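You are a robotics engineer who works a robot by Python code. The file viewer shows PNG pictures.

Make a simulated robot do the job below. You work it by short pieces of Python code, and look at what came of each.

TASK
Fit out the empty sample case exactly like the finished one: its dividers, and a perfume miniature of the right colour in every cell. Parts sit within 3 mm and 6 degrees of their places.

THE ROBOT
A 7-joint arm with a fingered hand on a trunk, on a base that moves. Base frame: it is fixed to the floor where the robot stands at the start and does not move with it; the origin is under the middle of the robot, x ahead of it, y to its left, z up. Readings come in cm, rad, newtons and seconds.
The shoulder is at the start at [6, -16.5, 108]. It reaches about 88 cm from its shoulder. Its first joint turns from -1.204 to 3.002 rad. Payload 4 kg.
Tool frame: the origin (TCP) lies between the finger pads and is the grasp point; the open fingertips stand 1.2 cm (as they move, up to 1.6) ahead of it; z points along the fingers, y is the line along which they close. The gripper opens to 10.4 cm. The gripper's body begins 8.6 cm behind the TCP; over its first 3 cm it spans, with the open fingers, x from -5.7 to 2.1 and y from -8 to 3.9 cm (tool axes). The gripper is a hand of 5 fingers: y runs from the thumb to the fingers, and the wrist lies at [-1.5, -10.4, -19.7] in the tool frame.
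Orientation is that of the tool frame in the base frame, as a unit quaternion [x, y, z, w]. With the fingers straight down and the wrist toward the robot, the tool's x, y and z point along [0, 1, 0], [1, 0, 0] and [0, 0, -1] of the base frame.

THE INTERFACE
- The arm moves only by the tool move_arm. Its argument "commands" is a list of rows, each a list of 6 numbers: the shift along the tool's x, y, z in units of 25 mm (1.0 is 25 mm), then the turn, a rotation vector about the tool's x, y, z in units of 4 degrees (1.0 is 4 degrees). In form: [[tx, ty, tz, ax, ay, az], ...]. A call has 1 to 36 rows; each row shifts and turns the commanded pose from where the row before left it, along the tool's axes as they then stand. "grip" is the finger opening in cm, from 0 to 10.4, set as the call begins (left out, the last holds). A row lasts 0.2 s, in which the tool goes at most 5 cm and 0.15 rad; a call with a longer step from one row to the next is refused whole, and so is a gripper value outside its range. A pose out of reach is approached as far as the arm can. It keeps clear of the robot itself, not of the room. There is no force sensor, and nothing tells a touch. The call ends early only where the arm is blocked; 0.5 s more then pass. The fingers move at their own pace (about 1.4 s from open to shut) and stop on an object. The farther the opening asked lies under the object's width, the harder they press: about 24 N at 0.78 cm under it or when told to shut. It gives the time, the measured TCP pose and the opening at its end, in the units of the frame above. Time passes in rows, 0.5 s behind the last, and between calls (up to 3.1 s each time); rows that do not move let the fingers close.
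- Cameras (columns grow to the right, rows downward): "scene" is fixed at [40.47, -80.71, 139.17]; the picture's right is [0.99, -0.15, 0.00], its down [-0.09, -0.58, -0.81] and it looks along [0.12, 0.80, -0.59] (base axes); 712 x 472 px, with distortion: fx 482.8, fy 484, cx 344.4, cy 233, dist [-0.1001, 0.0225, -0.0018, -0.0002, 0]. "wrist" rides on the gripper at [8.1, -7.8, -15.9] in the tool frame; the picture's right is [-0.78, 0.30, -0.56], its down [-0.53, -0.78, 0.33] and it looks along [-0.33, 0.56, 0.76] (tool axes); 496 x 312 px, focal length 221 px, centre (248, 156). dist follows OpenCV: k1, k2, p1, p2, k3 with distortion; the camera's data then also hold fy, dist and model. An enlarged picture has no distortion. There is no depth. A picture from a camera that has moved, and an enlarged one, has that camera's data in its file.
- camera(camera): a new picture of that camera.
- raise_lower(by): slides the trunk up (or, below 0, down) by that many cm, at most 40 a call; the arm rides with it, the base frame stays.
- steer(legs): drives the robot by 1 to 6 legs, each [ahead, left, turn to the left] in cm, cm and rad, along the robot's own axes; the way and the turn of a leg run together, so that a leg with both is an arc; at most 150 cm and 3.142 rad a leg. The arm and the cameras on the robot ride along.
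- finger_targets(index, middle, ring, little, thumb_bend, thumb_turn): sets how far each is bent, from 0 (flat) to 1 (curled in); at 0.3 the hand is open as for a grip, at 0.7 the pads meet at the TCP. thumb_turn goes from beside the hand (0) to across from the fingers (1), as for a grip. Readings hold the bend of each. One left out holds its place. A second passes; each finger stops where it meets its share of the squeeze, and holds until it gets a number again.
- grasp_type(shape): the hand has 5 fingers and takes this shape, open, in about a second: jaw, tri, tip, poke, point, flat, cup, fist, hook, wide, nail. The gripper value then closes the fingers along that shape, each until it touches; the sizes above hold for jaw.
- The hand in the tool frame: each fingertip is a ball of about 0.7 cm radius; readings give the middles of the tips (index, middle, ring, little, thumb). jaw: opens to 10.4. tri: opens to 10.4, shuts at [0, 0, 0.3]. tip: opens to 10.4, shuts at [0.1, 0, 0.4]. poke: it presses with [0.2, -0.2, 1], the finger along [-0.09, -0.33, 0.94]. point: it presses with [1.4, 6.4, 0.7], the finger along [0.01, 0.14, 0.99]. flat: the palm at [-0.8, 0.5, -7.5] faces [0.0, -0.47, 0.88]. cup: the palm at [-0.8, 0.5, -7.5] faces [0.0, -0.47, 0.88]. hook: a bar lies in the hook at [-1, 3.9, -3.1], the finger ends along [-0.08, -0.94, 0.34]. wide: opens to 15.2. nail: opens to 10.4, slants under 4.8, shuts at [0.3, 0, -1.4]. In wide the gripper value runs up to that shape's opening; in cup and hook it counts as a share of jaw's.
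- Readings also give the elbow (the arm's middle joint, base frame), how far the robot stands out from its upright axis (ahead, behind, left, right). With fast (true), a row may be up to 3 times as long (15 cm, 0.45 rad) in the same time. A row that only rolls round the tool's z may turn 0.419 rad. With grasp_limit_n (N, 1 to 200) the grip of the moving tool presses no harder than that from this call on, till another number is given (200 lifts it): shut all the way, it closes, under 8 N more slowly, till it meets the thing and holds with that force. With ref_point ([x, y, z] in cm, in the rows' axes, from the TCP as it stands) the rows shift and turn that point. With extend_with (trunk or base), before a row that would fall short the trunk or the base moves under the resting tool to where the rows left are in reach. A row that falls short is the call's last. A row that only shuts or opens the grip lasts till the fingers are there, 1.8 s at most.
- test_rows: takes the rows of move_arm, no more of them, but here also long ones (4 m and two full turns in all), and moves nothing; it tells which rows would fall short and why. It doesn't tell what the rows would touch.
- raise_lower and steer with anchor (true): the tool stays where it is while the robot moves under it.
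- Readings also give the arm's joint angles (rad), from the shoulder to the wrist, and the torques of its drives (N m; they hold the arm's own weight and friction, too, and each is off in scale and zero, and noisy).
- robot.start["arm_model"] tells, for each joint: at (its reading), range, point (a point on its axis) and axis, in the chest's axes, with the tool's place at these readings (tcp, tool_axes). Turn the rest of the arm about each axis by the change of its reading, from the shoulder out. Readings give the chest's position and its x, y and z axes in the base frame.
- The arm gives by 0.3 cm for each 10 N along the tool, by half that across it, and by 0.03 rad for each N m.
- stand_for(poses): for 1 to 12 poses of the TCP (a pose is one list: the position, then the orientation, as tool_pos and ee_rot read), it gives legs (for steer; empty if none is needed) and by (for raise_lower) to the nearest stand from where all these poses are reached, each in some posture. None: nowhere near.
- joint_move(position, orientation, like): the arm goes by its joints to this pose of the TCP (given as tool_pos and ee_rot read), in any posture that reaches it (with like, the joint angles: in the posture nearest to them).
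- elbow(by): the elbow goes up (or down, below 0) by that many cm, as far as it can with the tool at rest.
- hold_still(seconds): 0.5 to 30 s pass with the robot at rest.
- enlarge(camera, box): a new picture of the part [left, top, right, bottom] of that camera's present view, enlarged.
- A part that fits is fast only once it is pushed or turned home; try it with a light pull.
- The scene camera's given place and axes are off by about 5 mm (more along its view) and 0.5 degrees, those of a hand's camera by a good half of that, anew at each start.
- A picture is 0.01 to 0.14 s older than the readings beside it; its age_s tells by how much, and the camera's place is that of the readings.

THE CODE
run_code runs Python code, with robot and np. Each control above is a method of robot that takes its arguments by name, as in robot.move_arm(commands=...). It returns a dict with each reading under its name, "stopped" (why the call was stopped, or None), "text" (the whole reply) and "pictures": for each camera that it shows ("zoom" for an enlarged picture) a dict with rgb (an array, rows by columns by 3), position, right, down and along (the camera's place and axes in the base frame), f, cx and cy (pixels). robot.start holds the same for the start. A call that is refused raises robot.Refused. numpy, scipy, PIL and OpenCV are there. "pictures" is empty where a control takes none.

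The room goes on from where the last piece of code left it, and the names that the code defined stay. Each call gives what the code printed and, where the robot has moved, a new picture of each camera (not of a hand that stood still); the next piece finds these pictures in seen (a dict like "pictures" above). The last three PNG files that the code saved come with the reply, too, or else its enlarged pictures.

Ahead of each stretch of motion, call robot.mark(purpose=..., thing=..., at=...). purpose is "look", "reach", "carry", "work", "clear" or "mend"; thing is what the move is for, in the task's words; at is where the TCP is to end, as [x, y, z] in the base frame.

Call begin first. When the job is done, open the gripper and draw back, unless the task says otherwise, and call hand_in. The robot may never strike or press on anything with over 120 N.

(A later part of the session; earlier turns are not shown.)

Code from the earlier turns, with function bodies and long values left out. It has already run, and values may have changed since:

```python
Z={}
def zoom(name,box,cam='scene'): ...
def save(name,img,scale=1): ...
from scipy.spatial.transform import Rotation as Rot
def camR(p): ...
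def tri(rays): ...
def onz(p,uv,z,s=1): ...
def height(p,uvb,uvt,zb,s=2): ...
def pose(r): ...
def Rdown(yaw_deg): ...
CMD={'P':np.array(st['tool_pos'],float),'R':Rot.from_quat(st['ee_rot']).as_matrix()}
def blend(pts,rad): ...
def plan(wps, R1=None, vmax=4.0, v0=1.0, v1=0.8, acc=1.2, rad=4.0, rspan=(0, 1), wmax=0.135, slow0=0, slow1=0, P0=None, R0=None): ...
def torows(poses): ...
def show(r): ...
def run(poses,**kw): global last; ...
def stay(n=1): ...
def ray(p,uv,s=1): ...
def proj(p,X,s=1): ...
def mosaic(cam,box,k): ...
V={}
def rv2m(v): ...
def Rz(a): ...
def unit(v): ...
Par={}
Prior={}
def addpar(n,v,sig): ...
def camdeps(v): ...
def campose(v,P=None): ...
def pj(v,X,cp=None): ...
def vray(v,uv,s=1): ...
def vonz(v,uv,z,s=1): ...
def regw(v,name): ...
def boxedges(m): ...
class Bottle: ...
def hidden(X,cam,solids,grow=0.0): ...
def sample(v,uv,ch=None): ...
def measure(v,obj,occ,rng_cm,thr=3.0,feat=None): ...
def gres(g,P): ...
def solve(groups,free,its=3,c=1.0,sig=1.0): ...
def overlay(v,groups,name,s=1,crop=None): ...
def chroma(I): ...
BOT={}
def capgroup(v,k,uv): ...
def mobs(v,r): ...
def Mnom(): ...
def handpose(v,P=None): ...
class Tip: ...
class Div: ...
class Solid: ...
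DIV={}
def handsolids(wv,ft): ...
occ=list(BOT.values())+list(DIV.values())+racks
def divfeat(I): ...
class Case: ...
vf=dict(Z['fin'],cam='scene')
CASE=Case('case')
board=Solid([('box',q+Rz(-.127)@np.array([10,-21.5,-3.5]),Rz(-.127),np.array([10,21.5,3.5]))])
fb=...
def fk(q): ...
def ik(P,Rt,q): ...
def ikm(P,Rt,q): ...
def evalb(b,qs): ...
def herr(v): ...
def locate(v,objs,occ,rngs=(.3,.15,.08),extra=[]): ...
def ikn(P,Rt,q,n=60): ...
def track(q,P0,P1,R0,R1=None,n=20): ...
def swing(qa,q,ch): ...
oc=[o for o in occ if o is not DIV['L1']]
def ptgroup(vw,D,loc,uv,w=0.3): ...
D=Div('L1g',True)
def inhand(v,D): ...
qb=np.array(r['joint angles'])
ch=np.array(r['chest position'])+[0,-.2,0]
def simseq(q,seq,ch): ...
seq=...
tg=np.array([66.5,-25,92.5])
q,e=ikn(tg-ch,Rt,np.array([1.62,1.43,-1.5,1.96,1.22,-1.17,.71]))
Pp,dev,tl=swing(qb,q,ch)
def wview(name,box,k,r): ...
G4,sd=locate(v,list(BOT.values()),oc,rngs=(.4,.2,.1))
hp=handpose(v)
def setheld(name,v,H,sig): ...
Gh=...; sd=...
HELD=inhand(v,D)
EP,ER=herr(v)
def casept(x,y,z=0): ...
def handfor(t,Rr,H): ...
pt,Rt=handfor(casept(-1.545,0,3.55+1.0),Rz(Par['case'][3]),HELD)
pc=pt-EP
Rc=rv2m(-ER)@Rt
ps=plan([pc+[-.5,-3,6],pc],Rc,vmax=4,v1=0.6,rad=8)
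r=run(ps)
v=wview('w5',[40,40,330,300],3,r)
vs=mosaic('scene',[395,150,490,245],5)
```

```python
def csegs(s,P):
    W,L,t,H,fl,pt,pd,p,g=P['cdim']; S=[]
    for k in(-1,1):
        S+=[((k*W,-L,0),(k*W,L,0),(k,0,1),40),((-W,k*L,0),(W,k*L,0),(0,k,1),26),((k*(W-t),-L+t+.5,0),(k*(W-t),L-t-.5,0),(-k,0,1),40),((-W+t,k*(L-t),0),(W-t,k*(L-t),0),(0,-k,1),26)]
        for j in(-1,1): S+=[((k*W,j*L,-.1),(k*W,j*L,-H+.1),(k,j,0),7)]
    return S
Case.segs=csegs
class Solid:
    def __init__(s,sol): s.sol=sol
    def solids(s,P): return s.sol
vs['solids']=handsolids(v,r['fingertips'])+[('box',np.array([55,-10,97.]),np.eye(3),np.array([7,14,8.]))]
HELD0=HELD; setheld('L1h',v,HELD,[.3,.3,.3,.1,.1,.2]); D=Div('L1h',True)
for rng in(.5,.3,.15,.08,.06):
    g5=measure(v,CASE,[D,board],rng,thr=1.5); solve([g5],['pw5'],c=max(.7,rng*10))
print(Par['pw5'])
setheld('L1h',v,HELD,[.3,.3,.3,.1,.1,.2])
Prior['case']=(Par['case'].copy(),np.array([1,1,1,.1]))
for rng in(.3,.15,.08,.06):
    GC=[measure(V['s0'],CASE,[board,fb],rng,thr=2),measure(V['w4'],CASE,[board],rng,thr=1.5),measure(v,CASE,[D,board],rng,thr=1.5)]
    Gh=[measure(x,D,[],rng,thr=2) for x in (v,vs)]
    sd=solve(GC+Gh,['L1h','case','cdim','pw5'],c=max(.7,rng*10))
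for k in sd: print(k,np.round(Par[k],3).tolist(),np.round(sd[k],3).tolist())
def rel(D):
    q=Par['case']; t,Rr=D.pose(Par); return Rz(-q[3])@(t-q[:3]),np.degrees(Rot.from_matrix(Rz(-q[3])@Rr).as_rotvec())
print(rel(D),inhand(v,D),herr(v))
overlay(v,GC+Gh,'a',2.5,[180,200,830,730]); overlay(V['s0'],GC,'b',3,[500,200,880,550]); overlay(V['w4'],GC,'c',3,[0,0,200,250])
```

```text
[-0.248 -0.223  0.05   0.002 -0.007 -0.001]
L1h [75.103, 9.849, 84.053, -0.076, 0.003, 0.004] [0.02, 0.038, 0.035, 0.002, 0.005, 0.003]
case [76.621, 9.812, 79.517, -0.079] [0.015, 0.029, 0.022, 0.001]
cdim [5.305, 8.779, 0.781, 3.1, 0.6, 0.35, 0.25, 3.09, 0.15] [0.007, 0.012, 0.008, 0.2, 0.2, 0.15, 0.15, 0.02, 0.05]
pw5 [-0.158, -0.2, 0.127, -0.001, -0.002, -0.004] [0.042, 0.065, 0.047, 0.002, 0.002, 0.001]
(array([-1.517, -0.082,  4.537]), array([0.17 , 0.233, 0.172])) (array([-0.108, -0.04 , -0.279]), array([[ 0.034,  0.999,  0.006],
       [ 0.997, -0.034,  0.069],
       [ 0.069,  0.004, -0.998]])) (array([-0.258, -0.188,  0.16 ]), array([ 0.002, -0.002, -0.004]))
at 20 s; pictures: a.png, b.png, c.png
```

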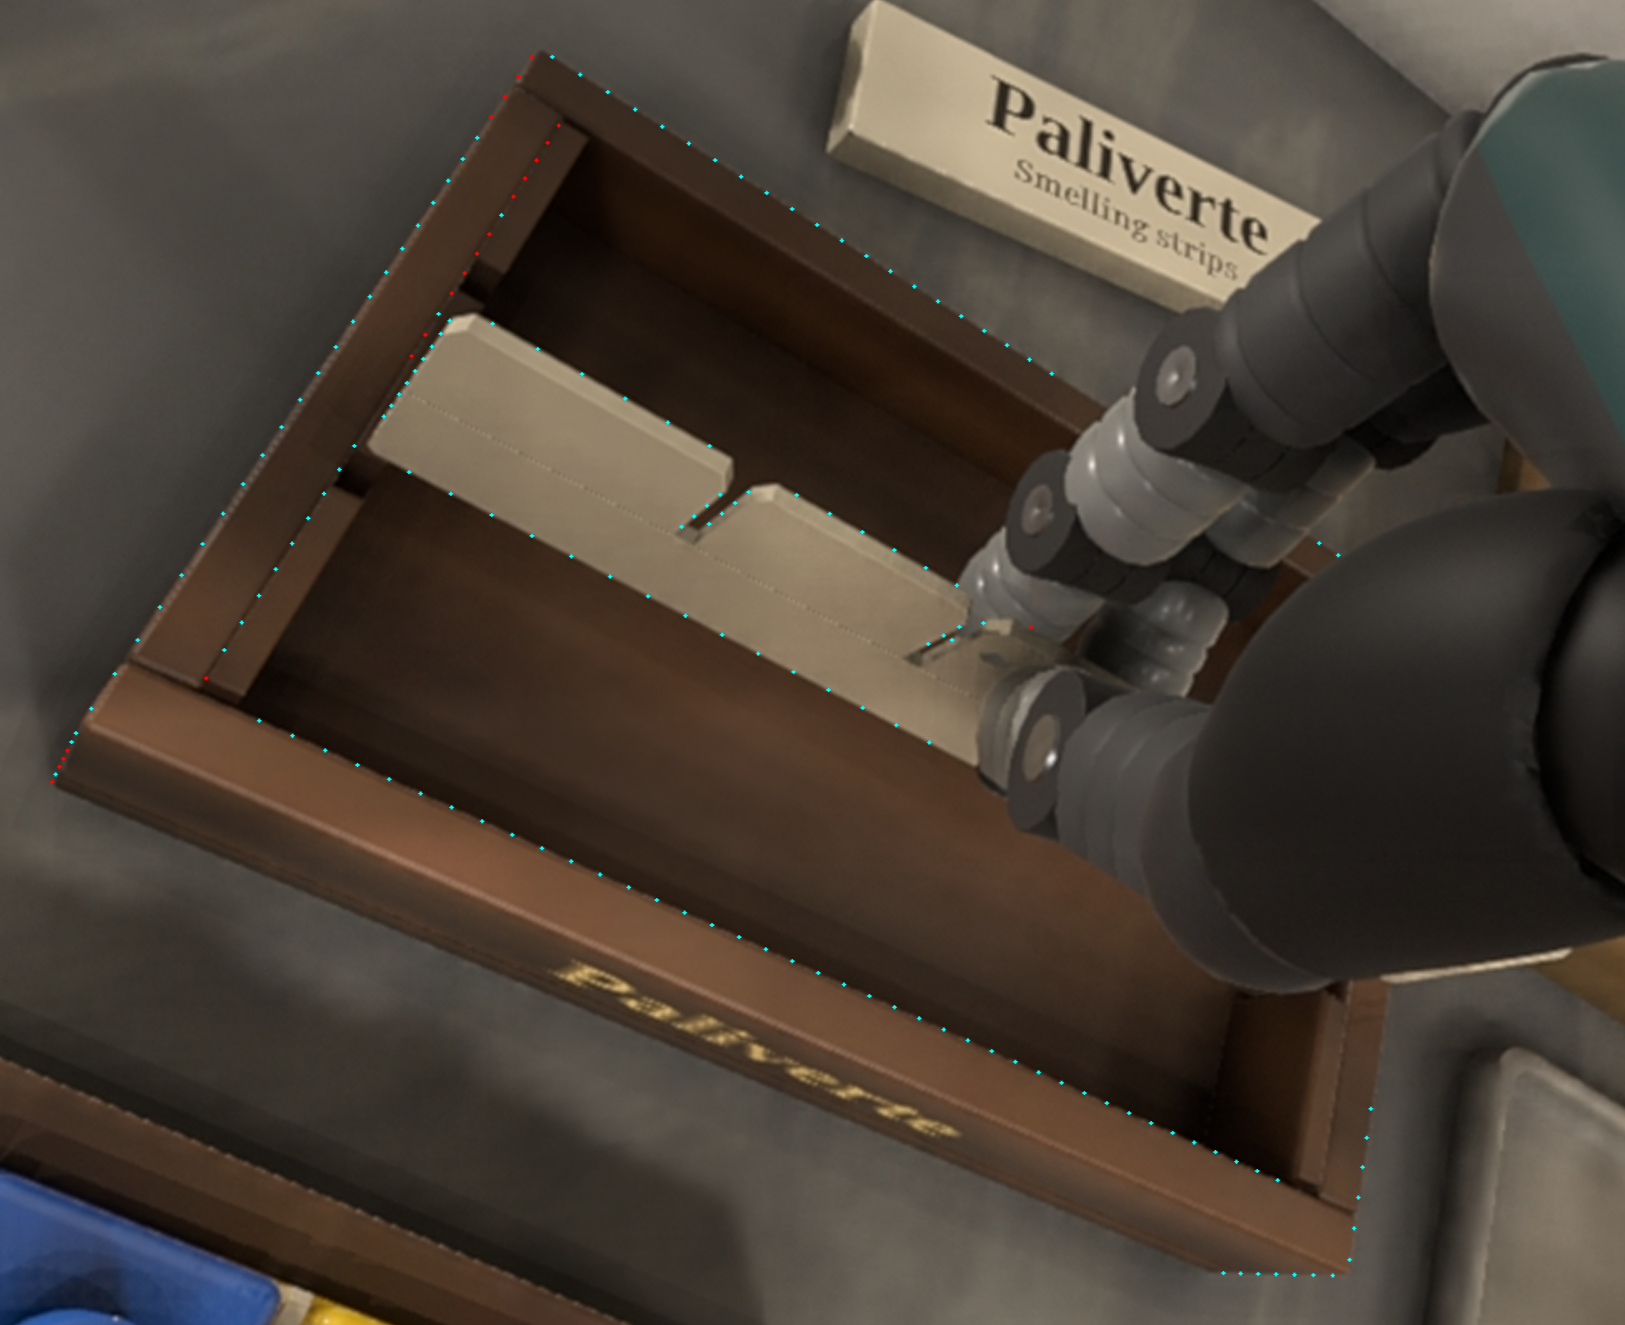

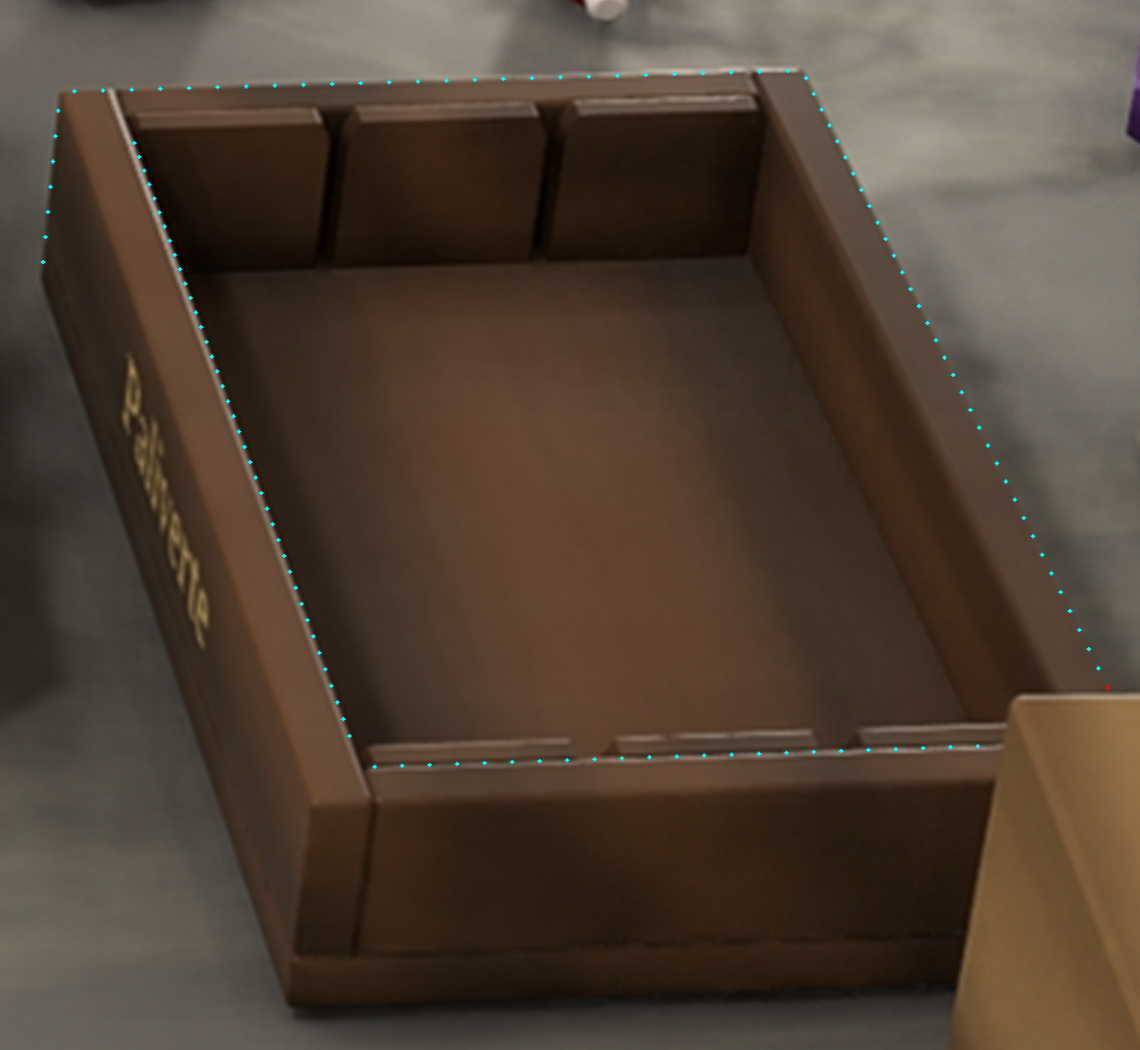

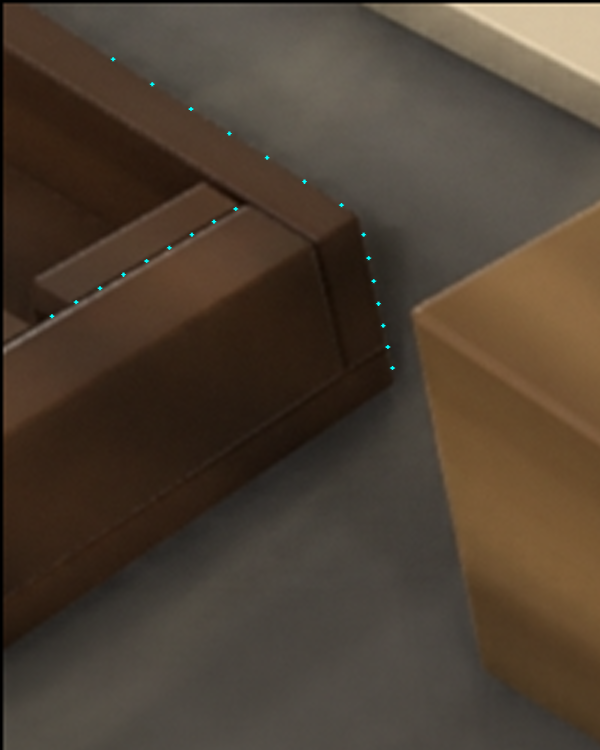

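```python
def oncase(vw,uv,ax,val):
    o,d=vray(vw,uv); q=Par['case']; o=Rz(-q[3])@(o-q[:3]); d=Rz(-q[3])@d; return o+d*(val-o[ax])/d[ax]
W_,L_,t_=Par['cdim'][:3]
f3=lambda u,v_:(500+u/3,200+v_/3)
for uv in [(297,954),(700,943),(292,1004),(700,995)]: print('seam/bottom',oncase(V['s0'],f3(*uv),1,-L_))
for uv in [(316,266),(335,265),(530,262),(550,261),(745,255),(322,125),(345,125),(544,118),(566,118)]: print('pad',oncase(V['s0'],f3(*uv),1,L_-t_-.4))
for uv in [(570,741),(617,737),(812,732),(860,729),(372,746)]: print('near pad',oncase(V['s0'],f3(*uv),1,-(L_-t_-.4)))
f5=lambda u,v_:(180+u/2.5,200+v_/2.5)
for uv in [(244,696),(360,501),(335,486),(503,272),(477,256),(588,140)]: print('pad w',oncase(v,f5(*uv),2,-.12))
# finished bottles
FB=[]
fq=Par['fcase']; 
for (i,j),uv in {(0,0):(528,502),(1,0):(700,501),(2,0):(871,500),(0,4):(493,177),(2,4):(808,176)}.items():
    o,d=vray(vf,uv,2); c=fq[:3]+Rz(fq[3])@np.array([(i-1)*3.09,(j-2)*3.09,0]); print(tri([(o,d),(c,np.array([0,0,1.]))])[0]-fq[:3])
```

```text
seam/bottom [-5.251 -8.779 -2.281]
seam/bottom [-0.109 -8.779 -2.33 ]
seam/bottom [-5.234 -8.779 -3.06 ]
seam/bottom [-0.    -8.779 -3.146]
pad [-1.661  7.597 -2.268]
pad [-1.39   7.597 -2.261]
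pad [ 1.412  7.597 -2.309]
pad [ 1.698  7.597 -2.302]
pad [ 4.504  7.597 -2.3  ]
pad [-1.82   7.597  0.035]
pad [-1.493  7.597  0.025]
pad [1.326 7.597 0.044]
pad [1.64  7.597 0.034]
near pad [-1.788 -7.597  0.012]
near pad [-1.195 -7.597  0.049]
near pad [ 1.292 -7.597  0.026]
near pad [ 1.901 -7.597  0.047]
near pad [-4.304 -7.597  0.038]
pad w [-4.32   7.573 -0.12 ]
pad w [-1.744  7.616 -0.12 ]
pad w [-1.72  7.94 -0.12]
pad w [ 1.942  7.605 -0.12 ]
pad w [ 1.955  7.982 -0.12 ]
pad w [ 4.491  7.568 -0.12 ]
[-3.844 -5.741  3.585]
[-0.782 -6.13   3.588]
[ 2.273 -6.517  3.59 ]
[-2.274  6.518  3.555]
[3.85  5.74  3.553]
at 20 s; pictures: none, as the robot has not moved
```

```python
def partmove(D,targets):
    # rigidly move the commanded pose so that the part takes each of the target poses
    t0,R0=D.pose(Par); out=[]
    for t,Rr in targets:
        dR=Rr@R0.T; out.append((t+dR@(CMD['P']-t0),dR@CMD['R']))
    return out
def ldpose(x,y,zb,phi):
    Rr=Rz(Par['case'][3])@rv2m([np.radians(phi),0,0]); return casept(x,y,zb)+Rr[:,2]*Par['ldim'][1],Rr
X=-1.52
ps=partmove(D,[ldpose(X,*a) for a in [(-.13,.75,-1.3),(-.17,.45,-2.6),(-.17,.15,-3.4),(-.12,-.05,-3.4),(0,-.08,-3.4),(.10,-.1,-3.4)]])
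r=run(ps)
def lookcase(name,r,D,H,wbox=[105,95,290,285],sbox=[400,160,480,240],others=[],long=True):
    global v,vs,Gs
    v=wview(name,wbox,3,r); vs=mosaic('scene',sbox,6); V['s'+name]=vs; vs['solids']=list(v['solids'])
    # start from the commanded pose and the last known error
    p,Rh=handpose(v); Par[v['pp']][:3]=CMD['P']+EP-p; Par[v['pp']][3:]=Rot.from_matrix(rv2m(ER)@CMD['R']@Rh.T).as_rotvec()
    Prior[v['pp']]=(Par[v['pp']].copy(),np.array([.15,.15,.15,.004,.004,.004]))
    Prior['case']=(Par['case'].copy(),np.array([.1,.1,.01,.01]))
    if D is not None: setheld(D.name,v,H,[.15,.15,.15,.05,.05,.1])
    Ds=[D] if D is not None else []
    for rng in(.25,.15,.08,.06):
        oc_=[CASE,board]+Ds+others
        Gs=[g for x in (v,vs) for o in [CASE]+Ds for g in [measure(x,o,oc_,rng,thr=1.5 if o is CASE else 2)] if g]
        sd=solve(Gs,['case',v['pp']]+[d.name for d in Ds],c=max(.7,rng*10))
    print('case',Par['case'],'herr',herr(v)[0],np.degrees(herr(v)[1]))
    if D is not None: print('rel',rel(D),'sd',sd[D.name],'inhand',inhand(v,D)[0],np.degrees(Rot.from_matrix(H[1].T@inhand(v,D)[1]).as_rotvec()))
    overlay(v,Gs,'a',2.2); overlay(vs,Gs,'b',2)
HELD=inhand(V['w5'],D); EP,ER=herr(V['w5'])
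lookcase('w6',r,D,HELD)
t,Rr=D.pose(Par); q=Par['case']
for y in(-1,1): print(Rz(-q[3])@(t+Rr@np.array([0,y*Par['ldim'][0],-Par['ldim'][1]])-q[:3]))
```

```text
t 21.1 stop None pos [75.32 10.46 82.55] err [-0.139 -0.042  0.057] rerr [0.324 0.187 0.138] open 0.0
case [76.62   9.834 79.513 -0.08 ] herr [-0.569  0.264  1.277] [ 3.305 -0.281  0.695]
rel (array([-1.56 ,  0.559,  3.885]), array([2.824, 0.766, 2.051])) sd [0.023 0.028 0.043 0.003 0.006 0.004] inhand [-0.229  0.216  0.387] [3.043 0.648 1.015]
[-1.328 -7.24  -0.041]
[-1.894  8.705  0.75 ]
at 21 s; pictures: scene, wrist, a.png, b.png
```

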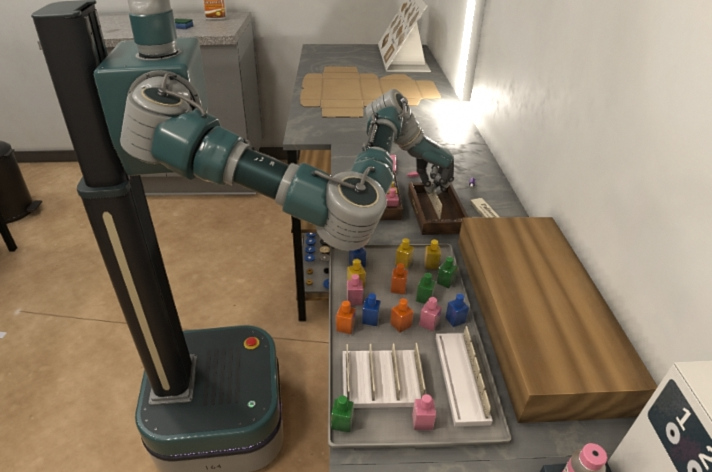

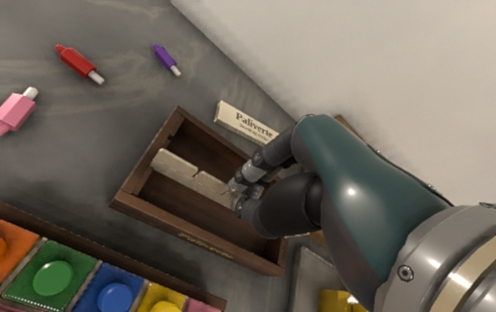

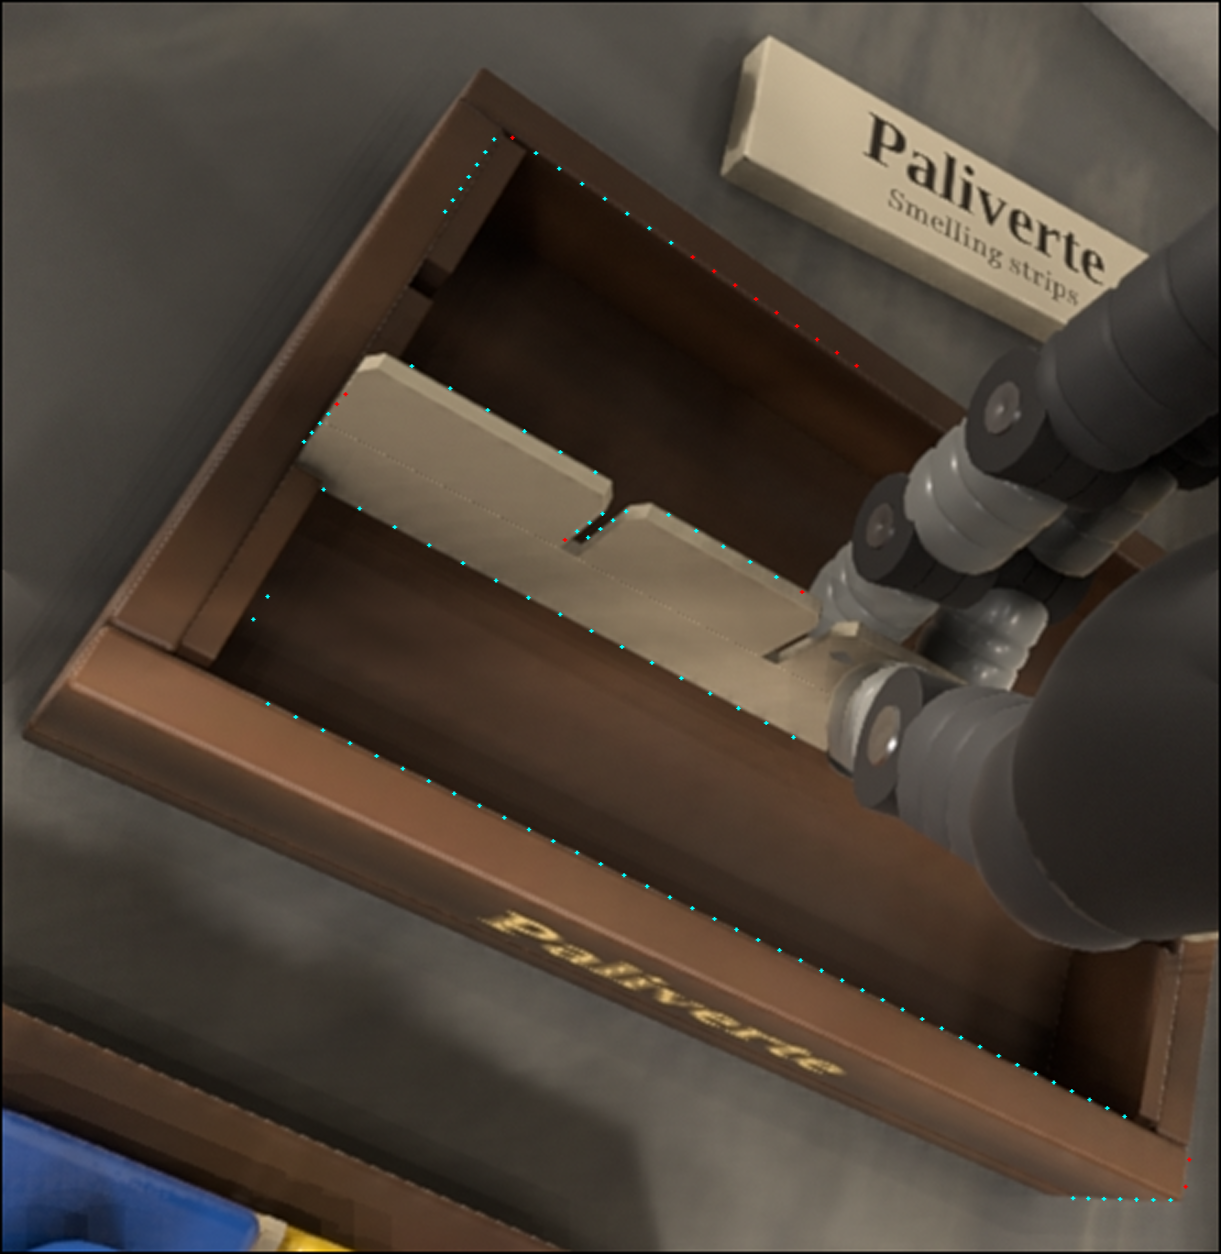

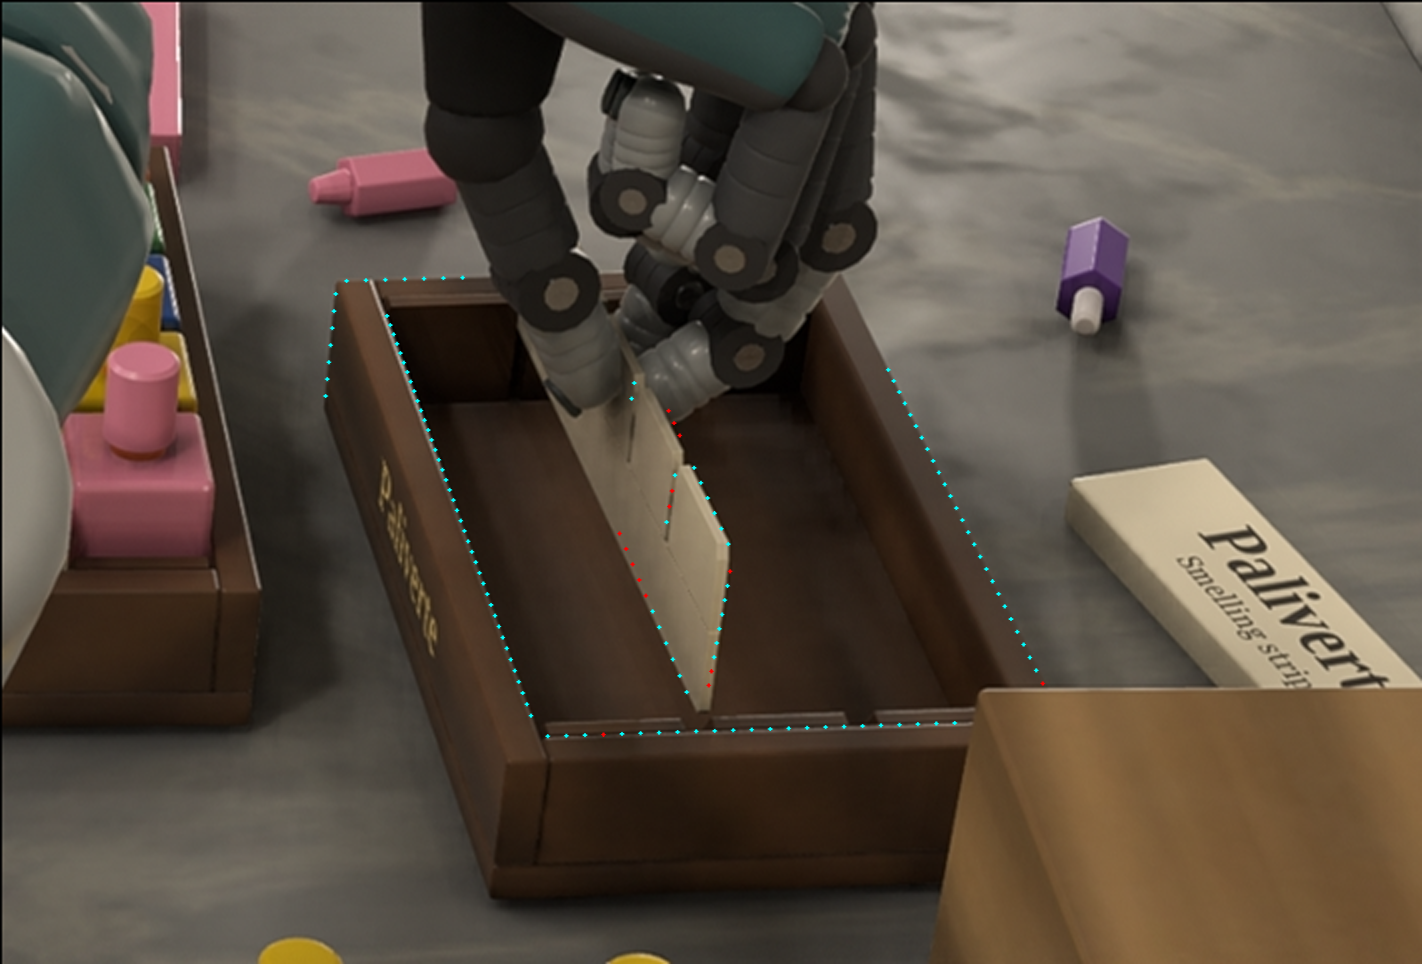

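```python
def herr(v):
    p,Rh=handpose(v); c=v.get('cmd',CMD); return p-c['P'],Rot.from_matrix(Rh@c['R'].T).as_rotvec()
def initpp(v,EP,ER):
    Par[v['pp']][:]=0; p,Rh=handpose(v); c=v['cmd']
    Par[v['pp']][3:]=Rot.from_matrix(rv2m(ER)@c['R']@Rh.T).as_rotvec(); p,Rh=handpose(v); Par[v['pp']][:3]=c['P']+EP-p
    Prior[v['pp']]=(Par[v['pp']].copy(),np.array([.15,.15,.15,.004,.004,.004]))
    v['solids']=handsolids(v,v['read']['fingertips'])
def takecase(name,r,wbox=[105,95,290,285],sbox=[400,160,480,240]):
    global v,vs
    v=wview(name,wbox,3,r); vs=mosaic('scene',sbox,6); V['s'+name]=vs
def fitcase(D,H,others=[],anchors=[],rngs=(.25,.15,.08,.06),sig=[.15,.15,.15,.05,.05,.1]):
    global Gs
    initpp(v,EP,ER); vs['solids']=list(v['solids'])+vs.get('extra',[])
    Prior['case']=(Par['case'].copy(),np.array([.1,.1,.003,.01]))
    if D is not None: setheld(D.name,v,H,sig)
    Ds=[D] if D is not None else []
    for rng in rngs:
        oc_=[CASE,board]+Ds+others
        Gs=[g for x in (v,vs) for o in [CASE]+Ds+anchors for g in [measure(x,o,oc_,rng,thr=1.5 if o is CASE else 2)] if g]
        sd=solve(Gs,['case',v['pp']]+[d.name for d in Ds+anchors],c=max(.7,rng*10))
    print('case',Par['case'],'herr',herr(v)[0],np.degrees(herr(v)[1]))
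    if D is not None: print('rel',rel(D),'sd',sd[D.name],'inhand',inhand(v,D)[0],np.degrees(Rot.from_matrix(H[1].T@inhand(v,D)[1]).as_rotvec()))
    for o in anchors: print(o.name,rel(o))
    overlay(v,Gs,'a',2.2); overlay(vs,Gs,'b',2)
def corners(D):
    t,Rr=D.pose(Par); q=Par['case']; d=Par[D.dn]
    for y in(-1,1): print('corner',Rz(-q[3])@(t+Rr@np.array([0,y*d[0],-d[1]])-q[:3]))
Par['case'][:]=[76.621,9.812,79.517,-0.079]
HELD=(np.array([-0.108,-0.04,-0.279]),Rot.from_matrix([[0.034,0.999,0.006],[0.997,-0.034,0.069],[0.069,0.004,-0.998]]).as_matrix())
EP,ER=herr(V['w5']); print(EP,ER)
fitcase(D,HELD); corners(D)
```

```text
[-0.258 -0.188  0.16 ] [ 0.002 -0.002 -0.004]
case [76.62   9.826 79.517 -0.078] herr [-0.265 -0.246  0.163] [ 0.08   0.04  -0.041]
rel (array([-1.505,  0.219,  3.408]), array([-3.457,  0.325,  0.246])) sd [0.016 0.016 0.03  0.002 0.004 0.003] inhand [-0.114 -0.028 -0.266] [0.01  0.158 0.036]
corner [-1.489 -7.967  0.361]
corner [-1.56   7.979 -0.602]
at 21 s; pictures: a.png, b.png
```

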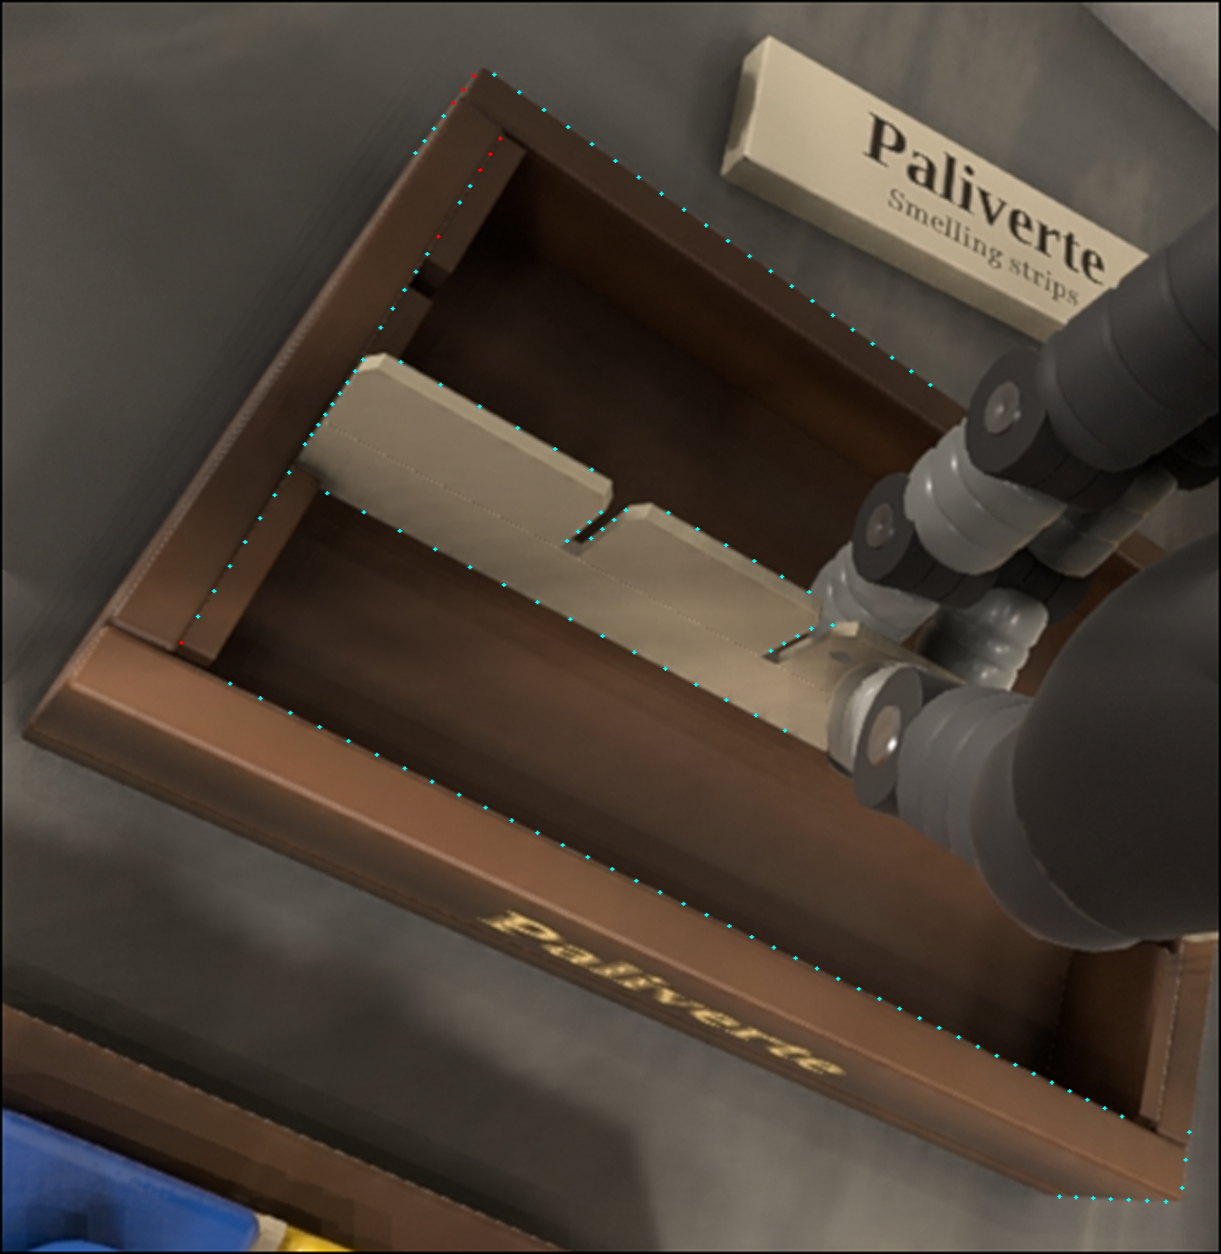

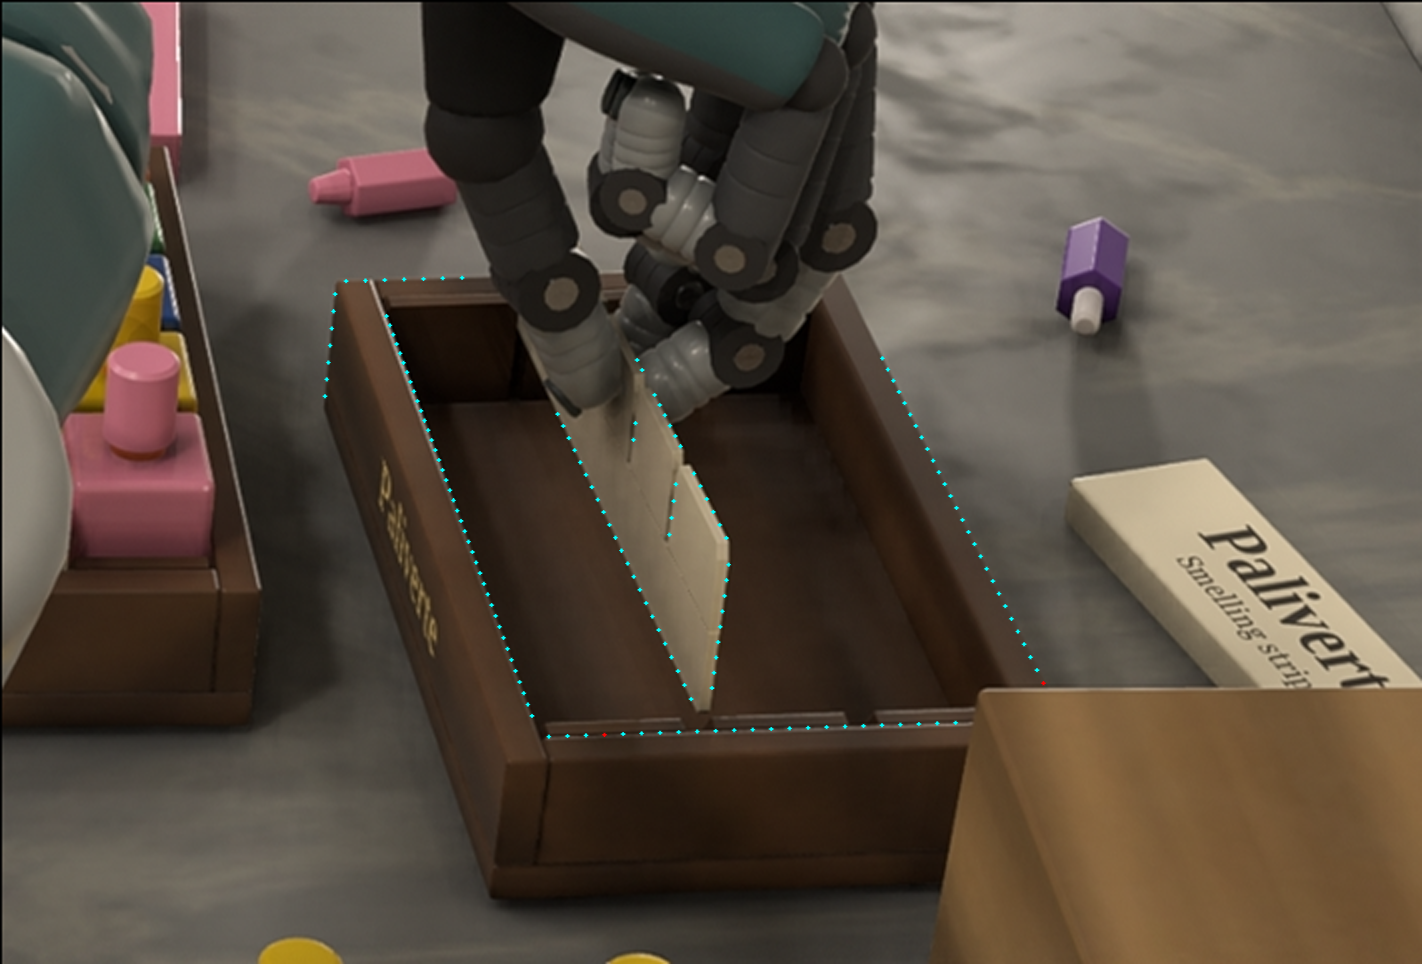

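```python
X=-1.53
ps=partmove(D,[ldpose(X,*a) for a in [(.015,-.28,-2.3),(.025,-.5,-1.0),(.02,-.75,0),(-.01,-1.2,0),(-.03,-1.7,0),(-.03,-2.1,0),(-.03,-2.33,0)]])
HELD=inhand(v,D); EP,ER=herr(v)
r=run(ps); print(r['fingertips'])
takecase('w7',r); fitcase(D,HELD); corners(D)
```

```text
t 22.8 stop None pos [75.3  10.36 80.41] err [-0.12   0.08   0.096] rerr [-0.031  0.121 -0.059] open 0.0
[[1.02, 0.46, 0.35], [-0.81, 0.52, 0.2], [-2.54, -0.38, -6.64], [-3.69, -0.6, -7.09], [0.15, -0.64, 0.27]]
case [76.621  9.86  79.517 -0.08 ] herr [-0.218 -0.201  0.271] [-0.009 -0.01  -0.164]
rel (array([-1.486, -0.022,  1.371]), array([ 0.635,  0.975, -0.012])) sd [0.019 0.017 0.038 0.004 0.007 0.004] inhand [-0.128 -0.027 -0.306] [0.72  1.035 0.036]
corner [-1.549 -7.97  -2.252]
corner [-1.544  8.004 -2.075]
at 23 s; pictures: scene, wrist, a.png, b.png
```

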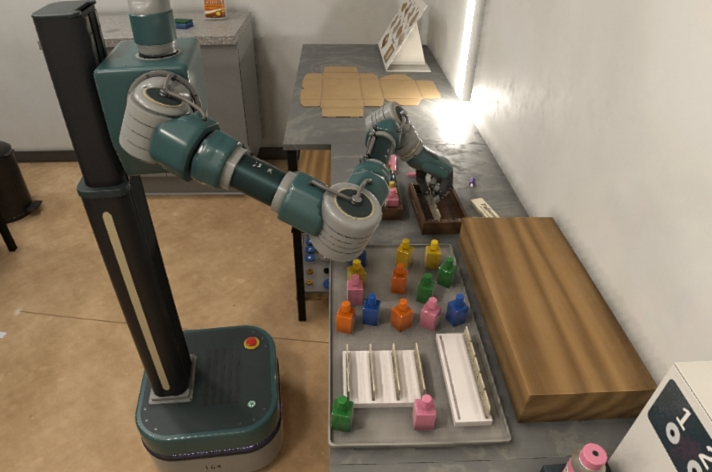

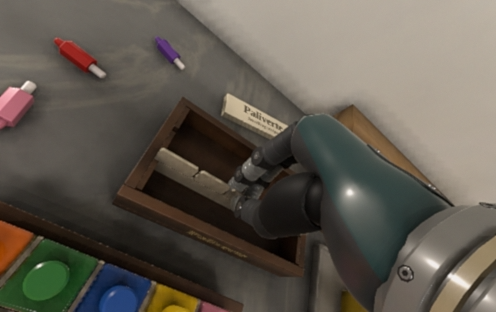

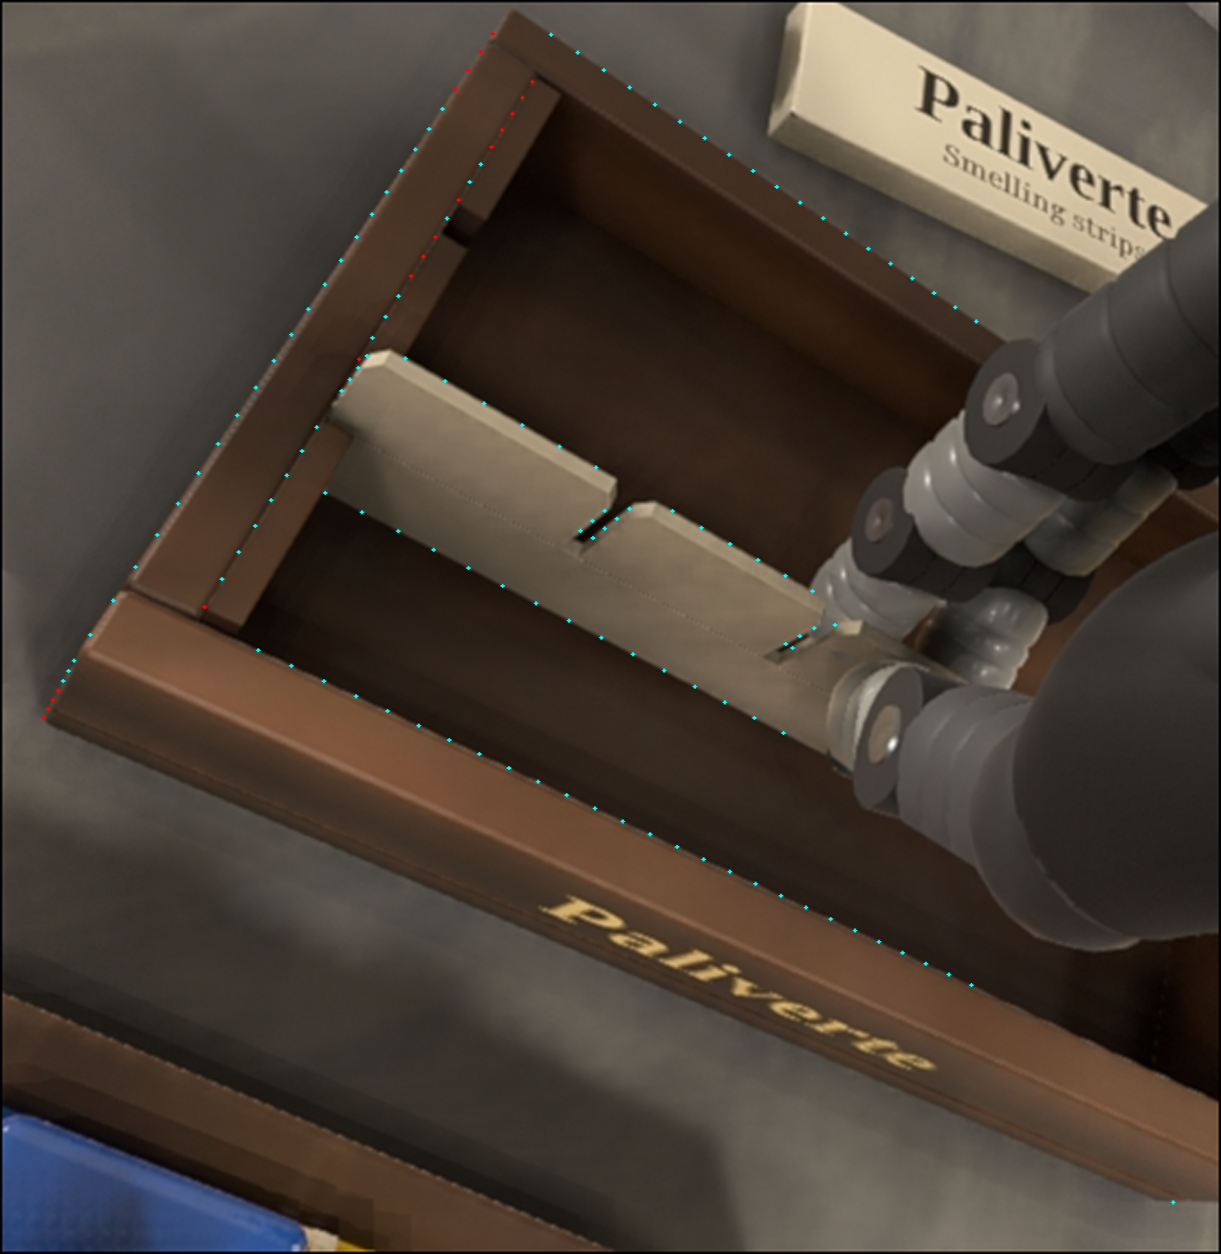

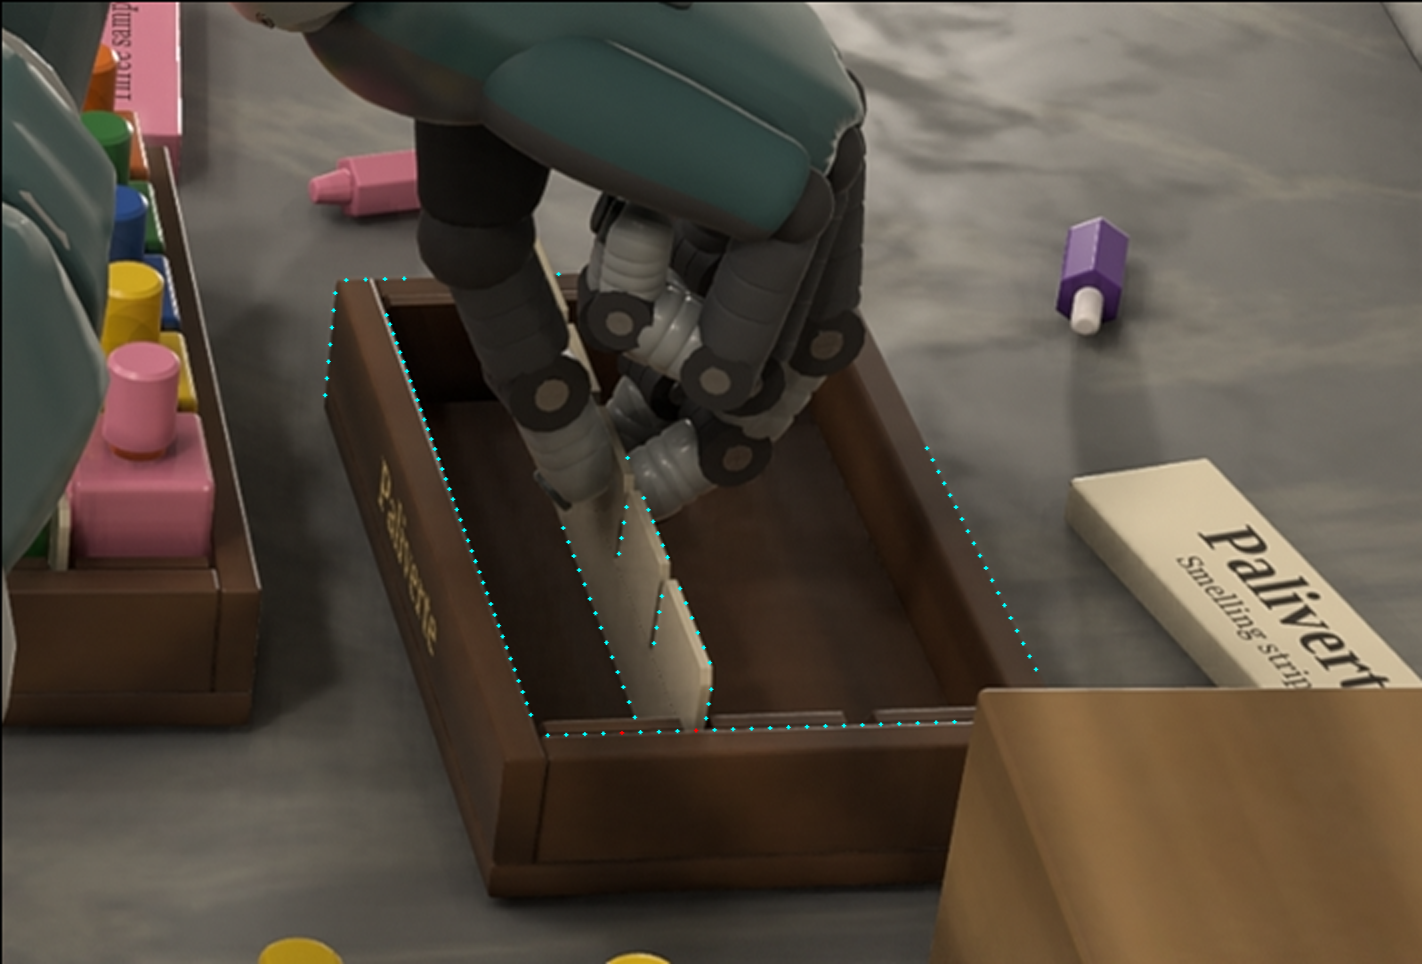

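```python
def ontool(vw,hv,uv,xval):
    o,d=vray(vw,uv); p,Rh=handpose(hv); o=Rh.T@(o-p); d=Rh.T@d; return o+d*(xval-o[0])/d[0]
for nm,uv,x in [('iDIP open2.2',(405/2,227/2),1.62),('iPIP',(543/2,85/2),1.75),('thumb IP',(333/2,730/2),0.85)]: print(nm,ontool(V['w1hand'],V['w1'],uv,x))
for nm,uv,x in [('mPIP',(1082/2,537/2),-1.75),('thumb IP',(451/2,568/2),-0.85),('lit PIP',(896/2,710/2),-4.9)]: print(nm,ontool(V['s1hand'],V['w1'],uv,x))
for nm,uv,x in [('iDIP shut',(878/2.2,519/2.2),1.62),('iPIP',(1000/2.2,402/2.2),1.75),('thumb IP',(884/2.2,733/2.2),0.9)]: print(nm,ontool(V['w7'],V['w7'],uv,x))
for nm,uv,x in [('mDIP shut',(737/2,456/2),-1.55),('mPIP',(827/2,345/2),-1.75),('thumb IP',(550/2,396/2),-0.8),('lit PIP',(715/2,381/2),-4.9)]: print(nm,ontool(V['sw7'],V['w7'],uv,x))
# board edge
bq=[tri([vray(V['s0'],(838,432)),vray(V['w4'],(208/1.5,156/1.5))]),tri([vray(dict(Z['long'],cam='scene'),(1211,640),2),vray(V['w0'],(1350+0,598))])]
print(bq[0], vonz(dict(Z['long'],cam='scene'),(1211,640),bq[0][0][2],2))
A=bq[0][0];B=vonz(dict(Z['long'],cam='scene'),(1211,640),A[2],2); d=unit(A-B); print('gap L2',np.cross(d,Par['L2'][:3]-B)[2],'G1',np.cross(d,np.r_[Par['G1'][:2],0]-B)[2],'B3',np.cross(d,np.r_[Par['B3'][:2],0]-B)[2])
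```

```text
iDIP open2.2 [ 1.62   2.862 -0.592]
iPIP [ 1.75   3.679 -2.965]
thumb IP [ 0.85  -2.86  -1.547]
mPIP [-1.75   4.524 -3.327]
thumb IP [-0.85  -2.633 -1.771]
lit PIP [-4.9    1.45  -4.017]
iDIP shut [ 1.62   1.172 -0.684]
iPIP [ 1.75   1.963 -3.162]
thumb IP [ 0.9   -1.646 -1.477]
mDIP shut [-1.55   2.034 -0.675]
mPIP [-1.75   3.564 -3.159]
thumb IP [-0.8   -1.488 -1.872]
lit PIP [-4.9    0.751 -4.526]
(array([77.711, -2.497, 83.167]), [0.002294113299432845, 0.0022941132994041763]) [ 72.167 -45.885  83.167]
gap L2 5.047312009300046 G1 5.277230119111166 B3 5.435269456614241
at 23 s; pictures: none, as the robot has not moved
```

```python
HELD_L=HELD
robot.mark(purpose='clear',thing='first long divider',at=(CMD['P']+[0,0,3]).tolist())
P0=CMD['P'].copy()
r=run(stay(2)+plan([P0+[0,0,3.0]],vmax=1.5,v0=.8,v1=1.2),grip=1.3)
q=Par['L2']; Hn=(np.array([-0.0,-0.04,-0.36]),HELD_L[1])
pt,Rt=handfor(q[:3],Rz(q[3]),Hn); EPr=np.array([-.18,0.02,.16]); ERr=np.radians([.1,.1,-.2])
pc=pt-EPr; Rc=rv2m(-ERr)@Rt; print(pc)
robot.mark(purpose='reach',thing='second long divider',at=pt.tolist())
ps=plan([CMD['P']+[-.5,-1,4.5],pc+[-.3,2,8],pc+[0,0,2.0]],Rc,vmax=4.5,v0=1.5,v1=.8,rad=6)
r=run(ps); print(r['joint angles'],r['elbow'],r['fingertips'])
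v=wview('w8',[60,60,310,290],3,r); initpp(v,EPr,ERr)
oc=[o for o in occ if o is not DIV['L1']]
Gx,sd=locate(v,list(BOT.values())+[DIV[k] for k in ['L2','S3','S4']],oc); print(herr(v)[0],np.degrees(herr(v)[1]),handpose(v)[0]-pt)
overlay(v,Gx,'a',1.8)
vs=mosaic('scene',[400,160,480,240],6); V['s8']=vs; save('b',vs['rgb'],2)
vs2=mosaic('scene',[430,300,530,400],5); save('c',vs2['rgb'],1.5)
```

```text
t 25.8 stop None pos [75.47 10.39 83.25] err [ 0.05   0.11  -0.064] rerr [-0.031  0.121 -0.059] open 1.25
[ 68.432 -37.242  79.764]
t 29.6 stop None pos [ 68.48 -37.08  81.75] err [ 0.048  0.162 -0.014] rerr [ 0.315 -0.088 -0.174] open 1.25
[0.902, 1.504, -1.08, 1.663, 1.204, -0.724, 0.478] [24.85, -39.22, 106.12] [[0.89, 1.39, 0.47], [-0.86, 1.36, 0.4], [-2.44, -0.68, -5.5], [-3.59, -0.78, -6.24], [0.06, -1.46, 0.26]]
[-0.135  0.148  0.101] [ 0.247  0.022 -0.173] [0.045 0.128 1.941]
at 30 s; pictures: scene, wrist, a.png, b.png, c.png
```

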